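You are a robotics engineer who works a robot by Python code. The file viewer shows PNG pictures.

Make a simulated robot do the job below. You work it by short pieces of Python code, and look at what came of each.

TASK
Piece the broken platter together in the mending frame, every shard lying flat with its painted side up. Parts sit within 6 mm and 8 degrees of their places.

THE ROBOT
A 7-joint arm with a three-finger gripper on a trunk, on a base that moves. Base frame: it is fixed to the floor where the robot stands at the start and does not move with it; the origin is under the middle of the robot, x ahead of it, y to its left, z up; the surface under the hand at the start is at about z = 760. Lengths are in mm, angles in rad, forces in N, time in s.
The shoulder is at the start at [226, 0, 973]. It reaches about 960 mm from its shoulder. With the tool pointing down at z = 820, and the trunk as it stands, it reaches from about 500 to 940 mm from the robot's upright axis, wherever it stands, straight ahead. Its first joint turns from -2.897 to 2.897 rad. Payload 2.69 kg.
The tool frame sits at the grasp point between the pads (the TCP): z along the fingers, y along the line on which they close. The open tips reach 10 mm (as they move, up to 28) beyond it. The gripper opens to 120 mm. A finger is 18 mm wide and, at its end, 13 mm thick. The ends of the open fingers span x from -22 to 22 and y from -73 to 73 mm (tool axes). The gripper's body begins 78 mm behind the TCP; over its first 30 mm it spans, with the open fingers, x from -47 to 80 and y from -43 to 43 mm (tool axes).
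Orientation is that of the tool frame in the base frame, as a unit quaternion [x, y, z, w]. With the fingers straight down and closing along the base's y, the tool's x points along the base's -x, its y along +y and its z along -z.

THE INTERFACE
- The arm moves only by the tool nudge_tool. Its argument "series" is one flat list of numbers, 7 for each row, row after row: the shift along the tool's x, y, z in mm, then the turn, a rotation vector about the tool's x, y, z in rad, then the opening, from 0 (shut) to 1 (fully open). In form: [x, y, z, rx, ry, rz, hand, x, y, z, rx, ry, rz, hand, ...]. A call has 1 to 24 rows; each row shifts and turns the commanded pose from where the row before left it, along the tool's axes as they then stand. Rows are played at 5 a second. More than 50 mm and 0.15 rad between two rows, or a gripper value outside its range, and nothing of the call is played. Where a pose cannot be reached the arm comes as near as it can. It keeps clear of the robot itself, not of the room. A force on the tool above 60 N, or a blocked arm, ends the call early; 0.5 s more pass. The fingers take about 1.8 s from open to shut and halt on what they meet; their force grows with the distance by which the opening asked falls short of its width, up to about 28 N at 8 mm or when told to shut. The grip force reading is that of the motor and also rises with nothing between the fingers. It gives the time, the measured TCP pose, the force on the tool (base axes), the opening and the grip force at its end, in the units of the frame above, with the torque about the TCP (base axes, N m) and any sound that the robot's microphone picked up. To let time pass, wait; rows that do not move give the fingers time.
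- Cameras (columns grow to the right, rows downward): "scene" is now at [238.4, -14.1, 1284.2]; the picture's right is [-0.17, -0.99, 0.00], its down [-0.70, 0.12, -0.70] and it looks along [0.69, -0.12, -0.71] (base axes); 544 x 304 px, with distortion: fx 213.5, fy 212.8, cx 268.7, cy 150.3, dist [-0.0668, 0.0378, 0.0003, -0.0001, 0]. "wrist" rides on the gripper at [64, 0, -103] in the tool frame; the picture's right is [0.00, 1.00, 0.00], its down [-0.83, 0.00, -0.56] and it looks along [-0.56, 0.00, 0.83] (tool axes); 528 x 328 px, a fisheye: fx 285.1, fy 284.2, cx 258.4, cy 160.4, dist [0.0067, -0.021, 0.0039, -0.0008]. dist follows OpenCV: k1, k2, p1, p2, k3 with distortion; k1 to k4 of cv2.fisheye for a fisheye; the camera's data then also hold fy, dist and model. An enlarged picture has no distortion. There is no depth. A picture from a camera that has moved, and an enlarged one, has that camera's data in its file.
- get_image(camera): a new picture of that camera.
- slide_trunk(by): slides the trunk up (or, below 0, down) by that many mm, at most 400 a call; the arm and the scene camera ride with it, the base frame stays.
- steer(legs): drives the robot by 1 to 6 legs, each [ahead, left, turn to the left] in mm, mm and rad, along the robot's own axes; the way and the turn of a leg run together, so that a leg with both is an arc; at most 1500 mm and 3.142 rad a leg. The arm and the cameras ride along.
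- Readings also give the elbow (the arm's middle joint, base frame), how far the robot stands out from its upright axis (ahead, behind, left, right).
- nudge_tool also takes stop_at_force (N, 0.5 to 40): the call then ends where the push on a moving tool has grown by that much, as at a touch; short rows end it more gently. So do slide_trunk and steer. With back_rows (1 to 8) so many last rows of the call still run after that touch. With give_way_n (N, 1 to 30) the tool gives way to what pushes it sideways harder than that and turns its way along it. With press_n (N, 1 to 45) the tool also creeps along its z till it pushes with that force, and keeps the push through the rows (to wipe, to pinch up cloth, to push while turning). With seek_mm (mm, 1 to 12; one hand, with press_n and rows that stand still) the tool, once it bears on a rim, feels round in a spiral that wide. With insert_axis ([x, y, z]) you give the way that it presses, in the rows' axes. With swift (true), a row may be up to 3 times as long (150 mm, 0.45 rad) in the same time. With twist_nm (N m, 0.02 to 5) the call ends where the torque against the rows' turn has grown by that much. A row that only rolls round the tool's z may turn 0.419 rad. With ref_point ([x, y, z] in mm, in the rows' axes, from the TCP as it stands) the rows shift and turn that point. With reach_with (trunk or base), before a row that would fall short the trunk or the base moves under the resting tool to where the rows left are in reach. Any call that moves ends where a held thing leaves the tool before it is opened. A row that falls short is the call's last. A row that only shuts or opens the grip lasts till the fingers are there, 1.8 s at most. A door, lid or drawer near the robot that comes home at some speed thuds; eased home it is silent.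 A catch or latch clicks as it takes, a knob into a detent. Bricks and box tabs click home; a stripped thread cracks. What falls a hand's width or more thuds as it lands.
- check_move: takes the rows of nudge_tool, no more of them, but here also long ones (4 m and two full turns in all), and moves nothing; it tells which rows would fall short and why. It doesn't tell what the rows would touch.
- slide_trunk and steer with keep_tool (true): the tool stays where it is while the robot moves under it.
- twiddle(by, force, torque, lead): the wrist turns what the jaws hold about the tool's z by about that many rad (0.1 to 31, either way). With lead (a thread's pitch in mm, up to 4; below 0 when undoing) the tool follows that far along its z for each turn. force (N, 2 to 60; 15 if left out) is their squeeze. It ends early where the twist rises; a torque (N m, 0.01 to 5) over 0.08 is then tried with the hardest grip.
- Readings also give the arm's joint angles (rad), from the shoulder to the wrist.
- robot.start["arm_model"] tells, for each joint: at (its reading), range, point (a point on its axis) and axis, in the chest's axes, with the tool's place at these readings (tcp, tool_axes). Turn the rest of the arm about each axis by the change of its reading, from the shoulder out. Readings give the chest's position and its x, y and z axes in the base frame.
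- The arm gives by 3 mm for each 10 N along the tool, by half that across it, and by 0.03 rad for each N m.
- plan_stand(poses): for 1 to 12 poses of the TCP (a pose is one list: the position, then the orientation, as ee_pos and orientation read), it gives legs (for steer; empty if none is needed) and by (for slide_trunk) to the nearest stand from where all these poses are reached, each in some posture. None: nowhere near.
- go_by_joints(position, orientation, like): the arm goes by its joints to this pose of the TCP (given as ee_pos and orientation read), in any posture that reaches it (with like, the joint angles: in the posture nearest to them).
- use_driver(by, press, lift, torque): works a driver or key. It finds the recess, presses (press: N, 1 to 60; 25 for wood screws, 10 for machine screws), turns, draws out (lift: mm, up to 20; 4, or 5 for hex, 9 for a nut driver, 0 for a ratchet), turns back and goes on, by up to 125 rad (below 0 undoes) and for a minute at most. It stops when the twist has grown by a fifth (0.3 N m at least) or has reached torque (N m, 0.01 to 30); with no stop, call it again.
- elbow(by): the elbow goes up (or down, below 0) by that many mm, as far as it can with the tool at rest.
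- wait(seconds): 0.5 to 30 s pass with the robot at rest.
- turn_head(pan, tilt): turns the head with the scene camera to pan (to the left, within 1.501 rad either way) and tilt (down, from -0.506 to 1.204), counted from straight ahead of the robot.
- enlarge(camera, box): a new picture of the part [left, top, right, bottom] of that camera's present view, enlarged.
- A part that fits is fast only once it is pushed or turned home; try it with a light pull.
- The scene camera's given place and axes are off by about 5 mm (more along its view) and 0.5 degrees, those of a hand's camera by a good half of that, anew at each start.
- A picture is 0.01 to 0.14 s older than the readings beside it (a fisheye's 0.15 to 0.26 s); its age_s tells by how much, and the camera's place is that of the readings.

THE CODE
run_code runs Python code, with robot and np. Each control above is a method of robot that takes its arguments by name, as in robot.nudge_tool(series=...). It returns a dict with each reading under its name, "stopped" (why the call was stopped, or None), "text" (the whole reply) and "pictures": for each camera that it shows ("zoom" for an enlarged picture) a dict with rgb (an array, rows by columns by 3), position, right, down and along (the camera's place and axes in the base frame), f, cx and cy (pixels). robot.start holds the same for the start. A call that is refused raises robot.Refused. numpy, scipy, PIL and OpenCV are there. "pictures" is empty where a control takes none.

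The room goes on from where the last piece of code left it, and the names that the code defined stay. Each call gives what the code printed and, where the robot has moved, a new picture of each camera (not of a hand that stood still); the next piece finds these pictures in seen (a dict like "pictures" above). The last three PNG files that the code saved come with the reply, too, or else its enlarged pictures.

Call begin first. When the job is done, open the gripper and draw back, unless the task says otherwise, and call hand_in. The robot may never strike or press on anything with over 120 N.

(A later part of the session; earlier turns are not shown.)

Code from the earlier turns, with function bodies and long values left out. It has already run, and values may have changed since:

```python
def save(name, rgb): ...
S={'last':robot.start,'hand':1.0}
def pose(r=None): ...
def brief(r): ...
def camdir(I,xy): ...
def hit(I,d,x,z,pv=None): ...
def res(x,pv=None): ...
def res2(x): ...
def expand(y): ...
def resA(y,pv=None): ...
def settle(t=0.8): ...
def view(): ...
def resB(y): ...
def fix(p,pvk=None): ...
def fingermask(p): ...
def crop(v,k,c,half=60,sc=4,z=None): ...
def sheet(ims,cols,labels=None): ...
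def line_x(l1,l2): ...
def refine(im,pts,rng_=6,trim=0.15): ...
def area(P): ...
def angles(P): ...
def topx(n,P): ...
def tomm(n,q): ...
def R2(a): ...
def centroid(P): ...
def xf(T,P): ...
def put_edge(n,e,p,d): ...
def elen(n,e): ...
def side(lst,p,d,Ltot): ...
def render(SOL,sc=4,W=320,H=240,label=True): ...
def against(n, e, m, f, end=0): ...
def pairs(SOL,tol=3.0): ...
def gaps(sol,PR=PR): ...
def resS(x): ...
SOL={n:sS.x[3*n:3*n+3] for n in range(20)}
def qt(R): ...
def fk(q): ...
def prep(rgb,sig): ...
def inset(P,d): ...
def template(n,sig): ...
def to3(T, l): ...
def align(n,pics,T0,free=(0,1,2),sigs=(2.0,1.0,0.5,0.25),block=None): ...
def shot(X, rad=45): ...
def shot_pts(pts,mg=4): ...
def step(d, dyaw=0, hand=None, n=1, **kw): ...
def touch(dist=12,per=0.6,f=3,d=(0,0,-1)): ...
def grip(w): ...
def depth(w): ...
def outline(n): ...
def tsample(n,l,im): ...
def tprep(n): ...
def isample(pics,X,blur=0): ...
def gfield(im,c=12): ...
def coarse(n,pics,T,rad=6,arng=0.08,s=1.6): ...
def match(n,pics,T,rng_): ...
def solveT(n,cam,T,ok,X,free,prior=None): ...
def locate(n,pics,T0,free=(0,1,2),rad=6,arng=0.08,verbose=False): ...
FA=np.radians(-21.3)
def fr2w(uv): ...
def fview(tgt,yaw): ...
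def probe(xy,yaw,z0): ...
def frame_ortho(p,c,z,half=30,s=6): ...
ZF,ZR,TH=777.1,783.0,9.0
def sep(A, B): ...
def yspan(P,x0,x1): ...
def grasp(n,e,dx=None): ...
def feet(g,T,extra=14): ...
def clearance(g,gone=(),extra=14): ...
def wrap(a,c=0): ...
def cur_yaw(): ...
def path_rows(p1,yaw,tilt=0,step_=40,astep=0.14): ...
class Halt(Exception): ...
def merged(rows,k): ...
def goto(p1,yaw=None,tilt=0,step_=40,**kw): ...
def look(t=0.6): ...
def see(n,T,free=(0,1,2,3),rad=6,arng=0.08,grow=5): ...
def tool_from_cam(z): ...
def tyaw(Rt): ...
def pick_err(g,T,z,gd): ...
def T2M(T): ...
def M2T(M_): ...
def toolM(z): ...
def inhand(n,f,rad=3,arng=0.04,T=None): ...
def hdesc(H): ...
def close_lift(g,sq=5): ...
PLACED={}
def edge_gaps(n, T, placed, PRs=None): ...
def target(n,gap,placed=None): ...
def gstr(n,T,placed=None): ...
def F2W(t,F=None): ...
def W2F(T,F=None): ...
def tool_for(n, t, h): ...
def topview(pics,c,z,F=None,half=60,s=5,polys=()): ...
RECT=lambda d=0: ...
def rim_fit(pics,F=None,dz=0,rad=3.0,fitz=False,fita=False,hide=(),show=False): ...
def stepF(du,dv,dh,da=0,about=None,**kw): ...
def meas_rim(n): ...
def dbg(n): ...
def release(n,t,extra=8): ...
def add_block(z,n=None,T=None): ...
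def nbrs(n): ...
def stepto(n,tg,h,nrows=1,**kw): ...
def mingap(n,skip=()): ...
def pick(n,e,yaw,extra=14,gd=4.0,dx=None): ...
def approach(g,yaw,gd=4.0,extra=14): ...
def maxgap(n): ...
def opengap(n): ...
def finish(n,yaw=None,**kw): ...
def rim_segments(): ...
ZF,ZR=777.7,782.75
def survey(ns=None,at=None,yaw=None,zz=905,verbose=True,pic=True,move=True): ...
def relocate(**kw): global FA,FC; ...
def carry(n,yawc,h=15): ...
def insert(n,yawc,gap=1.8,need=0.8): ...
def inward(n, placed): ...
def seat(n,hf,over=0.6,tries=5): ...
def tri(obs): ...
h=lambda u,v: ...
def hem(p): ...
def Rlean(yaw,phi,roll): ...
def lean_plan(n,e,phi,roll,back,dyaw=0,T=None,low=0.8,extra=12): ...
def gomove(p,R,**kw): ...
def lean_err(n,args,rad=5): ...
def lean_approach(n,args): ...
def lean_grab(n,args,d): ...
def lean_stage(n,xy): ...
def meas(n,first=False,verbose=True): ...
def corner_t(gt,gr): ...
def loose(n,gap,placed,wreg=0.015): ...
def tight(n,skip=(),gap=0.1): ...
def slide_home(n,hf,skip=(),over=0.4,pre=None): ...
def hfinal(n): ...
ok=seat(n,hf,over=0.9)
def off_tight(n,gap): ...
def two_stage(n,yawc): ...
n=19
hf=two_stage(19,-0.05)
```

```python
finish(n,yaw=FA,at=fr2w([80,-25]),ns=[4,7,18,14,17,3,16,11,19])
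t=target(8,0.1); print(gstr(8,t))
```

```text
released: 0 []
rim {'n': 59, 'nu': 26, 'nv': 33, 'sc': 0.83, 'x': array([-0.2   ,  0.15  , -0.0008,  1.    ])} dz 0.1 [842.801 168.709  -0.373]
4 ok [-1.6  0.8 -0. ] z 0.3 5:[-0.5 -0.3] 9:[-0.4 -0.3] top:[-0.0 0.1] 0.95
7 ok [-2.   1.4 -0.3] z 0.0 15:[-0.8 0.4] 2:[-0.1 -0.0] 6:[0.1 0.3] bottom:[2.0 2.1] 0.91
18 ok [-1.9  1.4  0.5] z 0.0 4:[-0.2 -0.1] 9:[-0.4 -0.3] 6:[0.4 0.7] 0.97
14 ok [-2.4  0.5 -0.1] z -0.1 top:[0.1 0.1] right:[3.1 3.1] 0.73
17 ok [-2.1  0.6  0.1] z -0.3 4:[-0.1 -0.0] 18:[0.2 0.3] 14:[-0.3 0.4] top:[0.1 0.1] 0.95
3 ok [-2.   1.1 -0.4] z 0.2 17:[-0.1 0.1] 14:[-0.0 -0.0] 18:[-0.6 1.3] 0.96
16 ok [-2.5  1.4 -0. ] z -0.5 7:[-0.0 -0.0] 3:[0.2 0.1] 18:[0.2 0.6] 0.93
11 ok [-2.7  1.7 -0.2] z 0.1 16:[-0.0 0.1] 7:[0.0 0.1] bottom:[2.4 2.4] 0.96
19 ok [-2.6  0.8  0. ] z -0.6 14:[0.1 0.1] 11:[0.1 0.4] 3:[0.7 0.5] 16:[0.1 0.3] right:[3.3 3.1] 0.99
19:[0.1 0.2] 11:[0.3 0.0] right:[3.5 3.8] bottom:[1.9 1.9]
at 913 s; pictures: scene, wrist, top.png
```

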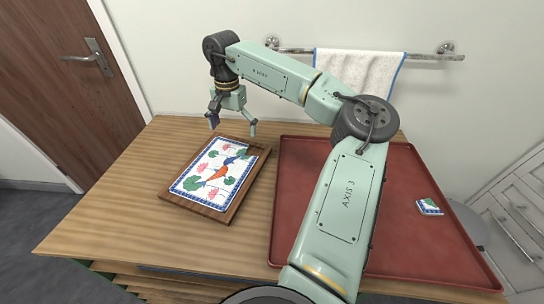

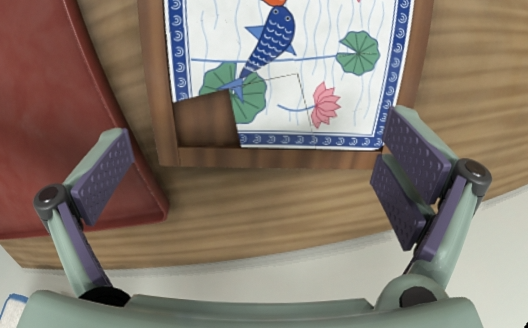

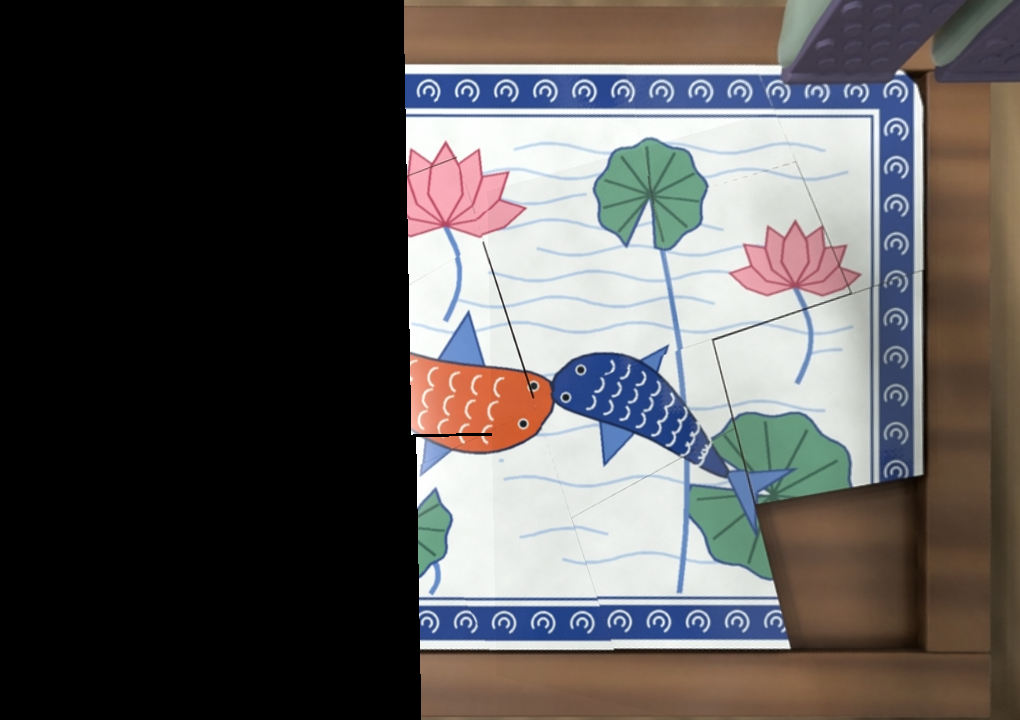

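```python
n=8; g=pick(8,2,-4.74,gd=3.3); hf=two_stage(8,-1.95)
```

```text
hover [ 697.57 -446.26   -0.    775.69] 0.84 [  0.6  -1.4 -21.8] 0.008
low 0.81 [ 0.7  0.  -7.9] -0.0
down 0.82 [0.6 0.  0.3] -0.0
pos [700.6, -448.9, 798.5] F [0.1, -0.7, -0.7] w 52.8 gf 13.2 stop None
closed {'inl': 0.8, 'n': 935, 'cs': 0.65, 'vis': 1.0, 'rms': 0.064} in hand xyz [-0.2  2.4 23.7] depth 3.3 tilt [ 0.002 -0.001] yaw -1.551 w 52.8 gf 13.2
lifted {'inl': 0.79, 'n': 931, 'cs': 0.6, 'vis': 1.0, 'rms': 0.066} in hand xyz [-0.2  2.4 23.6] depth 3.4 tilt [ 0.002 -0.002] yaw -1.550 w 52.8 gf 13.8 [0.5, 1.1, -0.7]
h 15.4 19:[2.0 2.0] 11:[-0.5 -0.8] right:[4.6 4.9] bottom:[0.6 0.6] da -0.002 | seen {16: 664, 11: 601, 19: 1250} rim (7, 4, [0.6, -0.8]) F [0.0, 0.0, -0.9] dep 3.3 tilt 0.010
h 11.6 19:[1.4 1.5] 11:[2.1 1.9] right:[2.1 2.2] bottom:[1.7 1.6] da 0.000 | seen {16: 643, 11: 601, 19: 1238} rim (6, 4, [0.6, -0.8]) F [0.4, -0.6, -0.9] dep 3.3 tilt 0.010
h 5.9 19:[1.4 1.5] 11:[1.5 1.2] right:[2.9 3.1] bottom:[1.7 1.7] da -0.001 | seen {16: 671, 11: 597, 19: 1255} rim (6, 4, [0.8, -0.9]) F [0.5, -0.1, -0.5] dep 3.3 tilt 0.011
h 6.4 19:[0.6 0.7] 11:[0.3 0.1] right:[4.2 4.4] bottom:[2.1 2.1] da -0.001 | seen {16: 691, 11: 563, 19: 1251} rim (6, 4, [0.8, -0.8]) F [0.1, 0.3, -0.2] dep 3.3 tilt 0.011
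hf 4.1
h 3.8 19:[0.2 -0.0] 11:[0.3 -0.0] right:[4.5 4.6] bottom:[3.2 3.1] da 0.000 | seen {16: 694, 11: 554, 19: 1220} rim (6, 4, [0.8, -1.0]) F [0.0, 0.0, -0.5] dep 3.3 tilt 0.010
at 942 s; pictures: scene, wrist, 2143_zoom.png, 2147_zoom.png, 2148_zoom.png
```

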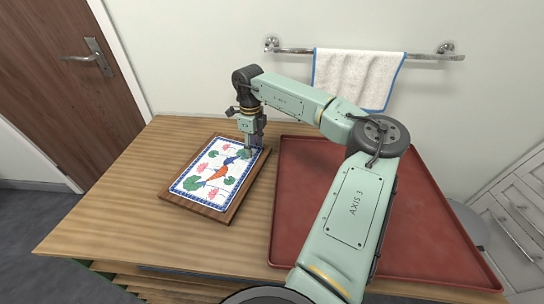

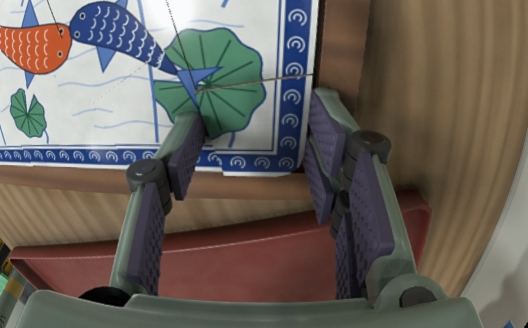

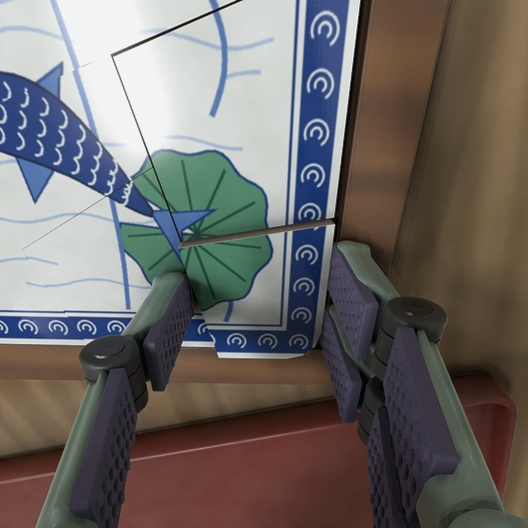

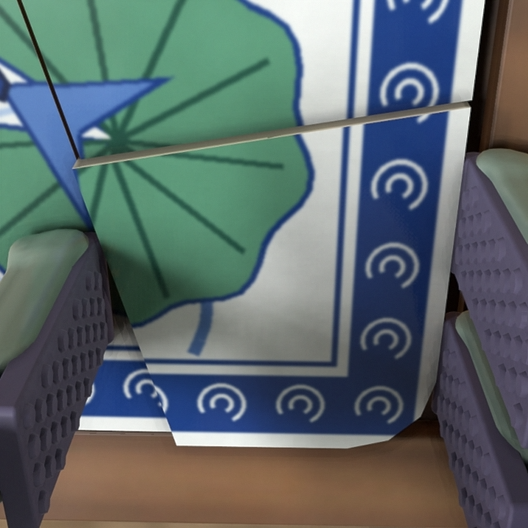

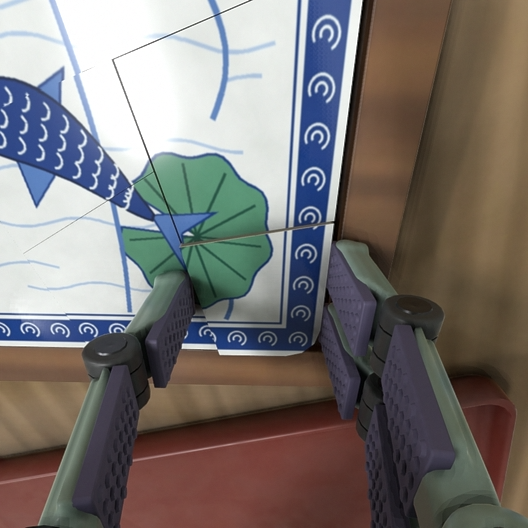

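```python
finish(n,yaw=FA,at=fr2w([-45,0]),zz=945,verbose=False)
def report():
    pics,F,zc=S['sv']; rows=[]
    for k in sorted(PLACED):
        T,q=locate(k,pics,np.r_[F2W(PLACED[k],F),zc],free=range(6),rad=0)
        d=PLACED[k]-SOL[k]; print(k,'off %.1f mm %.1f deg'%(np.hypot(*d[:2]),np.degrees(d[2])),'z %.1f tilt %.1f deg'%(T[3]-zc,np.degrees(np.hypot(*T[4:6]))),q['inl'],q['vis'])
    print('frame',F,'top z',zc)
report()
pics,F,zc=S['sv']; save('top.png',topview([{k:v for k,v in p.items() if k!='blk'} for p in pics],np.zeros(2),zc,F,half=170,s=4)[180:-180])
```

```text
released: 0 []
0 off 0.7 mm 0.0 deg z 0.8 tilt 0.4 deg 0.96 1.0
1 off 0.8 mm -0.2 deg z 0.6 tilt 0.3 deg 0.99 1.0
2 off 1.4 mm 0.3 deg z 0.1 tilt 0.4 deg 0.87 1.0
3 off 2.1 mm -0.3 deg z 0.1 tilt 0.1 deg 0.92 1.0
4 off 1.4 mm 0.0 deg z 0.1 tilt 0.2 deg 0.95 1.0
5 off 1.1 mm -0.2 deg z -0.0 tilt 0.2 deg 0.97 1.0
6 off 1.5 mm 0.3 deg z 0.3 tilt 0.5 deg 0.94 1.0
7 off 2.0 mm -0.3 deg z 0.2 tilt 0.1 deg 0.92 1.0
8 off 3.2 mm -0.1 deg z -0.2 tilt 0.2 deg 0.9 1.0
9 off 1.5 mm -0.8 deg z -0.8 tilt 0.5 deg 0.89 1.0
10 off 1.1 mm 0.0 deg z 0.2 tilt 5.3 deg 0.93 0.98
11 off 2.9 mm -0.2 deg z 0.3 tilt 0.1 deg 0.95 1.0
12 off 1.1 mm -0.3 deg z 0.3 tilt 1.3 deg 0.94 1.0
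13 off 1.0 mm 0.0 deg z 0.2 tilt 0.1 deg 0.92 1.0
14 off 2.2 mm -0.1 deg z -0.3 tilt 0.2 deg 0.86 1.0
15 off 1.8 mm 0.3 deg z 0.1 tilt 0.1 deg 0.95 1.0
16 off 2.5 mm 0.0 deg z -0.5 tilt 0.2 deg 0.91 1.0
17 off 1.8 mm 0.1 deg z -0.5 tilt 0.2 deg 0.94 1.0
18 off 2.1 mm 0.6 deg z -0.1 tilt 0.3 deg 0.97 1.0
19 off 2.6 mm -0.2 deg z -0.5 tilt 0.2 deg 0.9 1.0
frame [840.9092 167.6876  -0.3722] top z 786.7600646102032
at 949 s; pictures: scene, wrist, top.png
```

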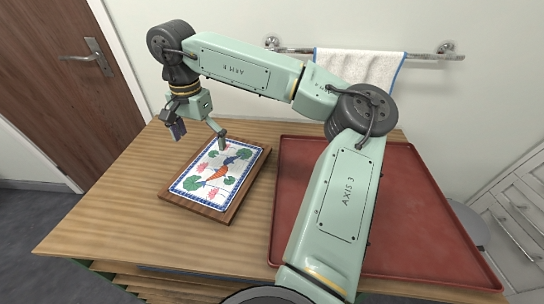

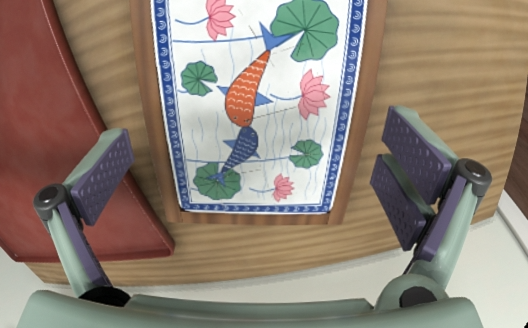

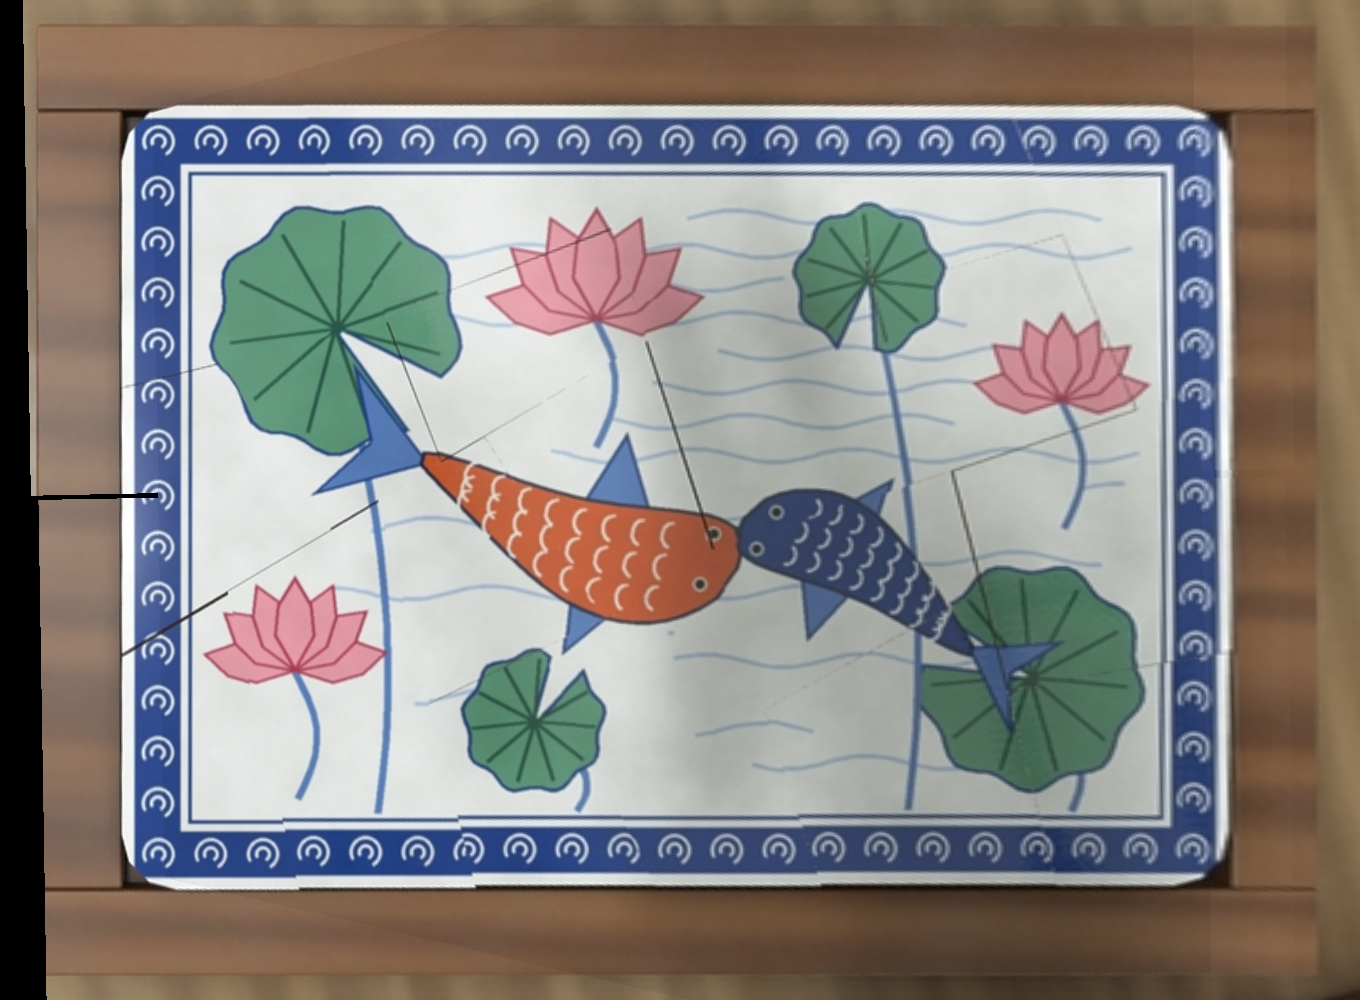

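```python
goto([*fr2w([10,0]),900],FA-1.5); goto([*fr2w([-20,10]),865],FA-2.6); f=look(1.0)
for k in(10,12,1,0,13):
    T,q,z=see(k,np.r_[F2W(PLACED[k]),ZF+TH],free=range(6),rad=4,arng=0.02); print(k,np.round(T[3],1),'tilt %.1f'%np.degrees(np.hypot(*T[4:6])),q)
za=shot(np.r_[fr2w([-110,0]),ZF+TH],80)
goto([*fr2w([-110,110]),865],FA-1.57); f=look(1.0)
for k in(10,12,0,13):
    T,q,z=see(k,np.r_[F2W(PLACED[k]),ZF+TH],free=range(6),rad=4,arng=0.02); print(k,np.round(T[3],1),'tilt %.1f'%np.degrees(np.hypot(*T[4:6])),q)
zb=shot(np.r_[fr2w([-115,0]),ZF+TH],70)
save('a.png',np.hstack([za['rgb'],zb['rgb']]))
```

```text
10 787.4 tilt 0.8 {'inl': 0.96, 'n': 724, 'cs': 0.77, 'vis': 1.0, 'rms': 0.05}
12 788.0 tilt 0.1 {'inl': 0.94, 'n': 535, 'cs': 0.58, 'vis': 1.0, 'rms': 0.05}
1 787.9 tilt 0.0 {'inl': 0.64, 'n': 970, 'cs': 0.48, 'vis': 1.0, 'rms': 0.046}
0 787.8 tilt 0.1 {'inl': 0.96, 'n': 975, 'cs': 0.82, 'vis': 1.0, 'rms': 0.035}
13 787.6 tilt 0.0 {'inl': 0.93, 'n': 1340, 'cs': 0.69, 'vis': 1.0, 'rms': 0.045}
10 786.7 tilt 0.3 {'inl': 0.93, 'n': 702, 'cs': 0.78, 'vis': 1.0, 'rms': 0.044}
12 786.3 tilt 0.1 {'inl': 0.94, 'n': 535, 'cs': 0.59, 'vis': 1.0, 'rms': 0.049}
0 786.9 tilt 0.1 {'inl': 0.96, 'n': 973, 'cs': 0.81, 'vis': 1.0, 'rms': 0.039}
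13 786.9 tilt 0.0 {'inl': 0.91, 'n': 1322, 'cs': 0.73, 'vis': 1.0, 'rms': 0.044}
at 957 s; pictures: scene, wrist, a.png
```

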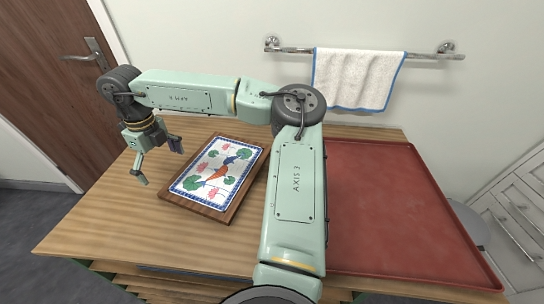

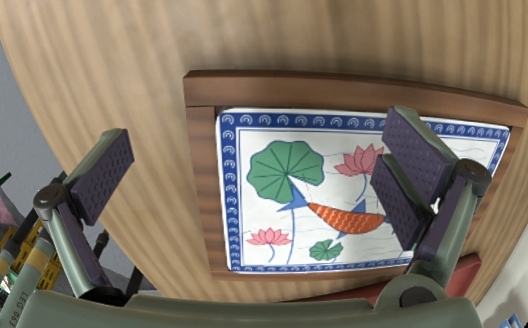

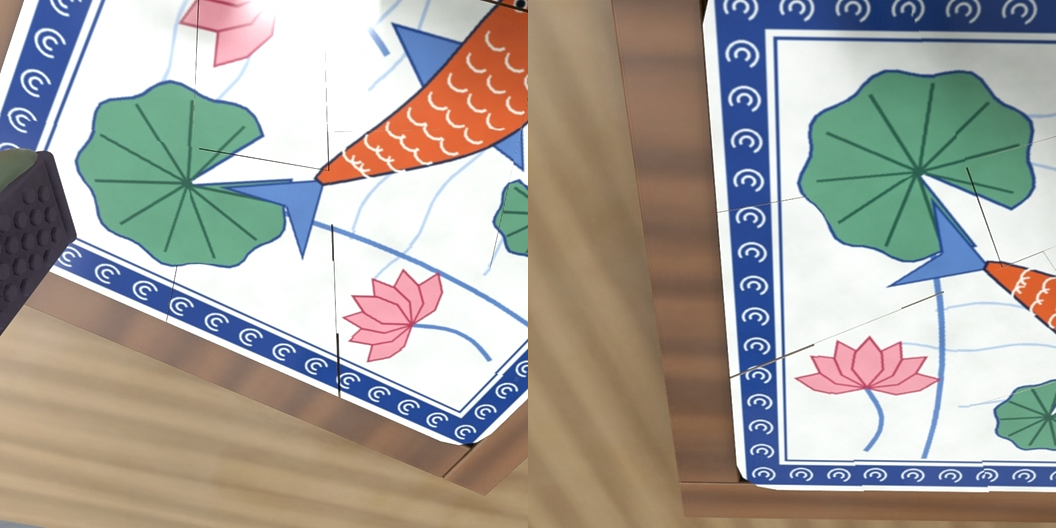

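```python
S['hand']=1.0
goto([*pose()[0][:2],960]); goto([640,330,1000],-0.6); r=settle(1.0); print(brief(r))
z=robot.enlarge(camera='scene',box=[140,115,300,240])
```

```text
pos [640.8, 328.2, 997.9] F [0.6, -0.4, -0.6] w 120.1 gf 0.1 stop None
at 961 s; pictures: scene, wrist, 2190_zoom.png
```

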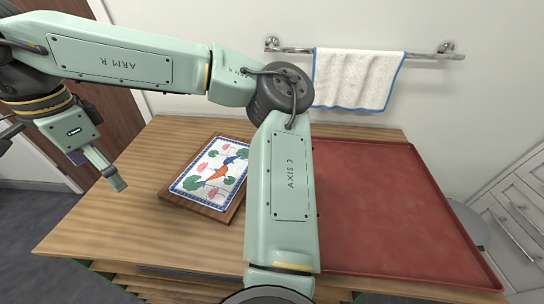

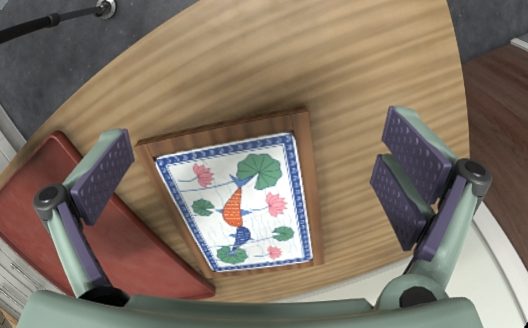

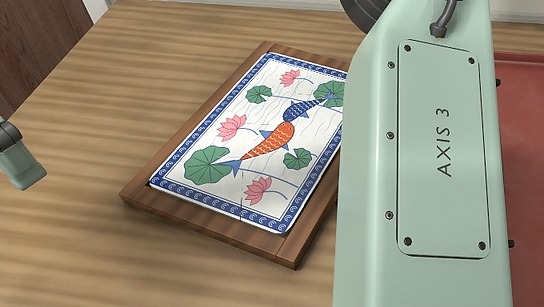

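Request:
hand_in()

```text
Handed in.
```

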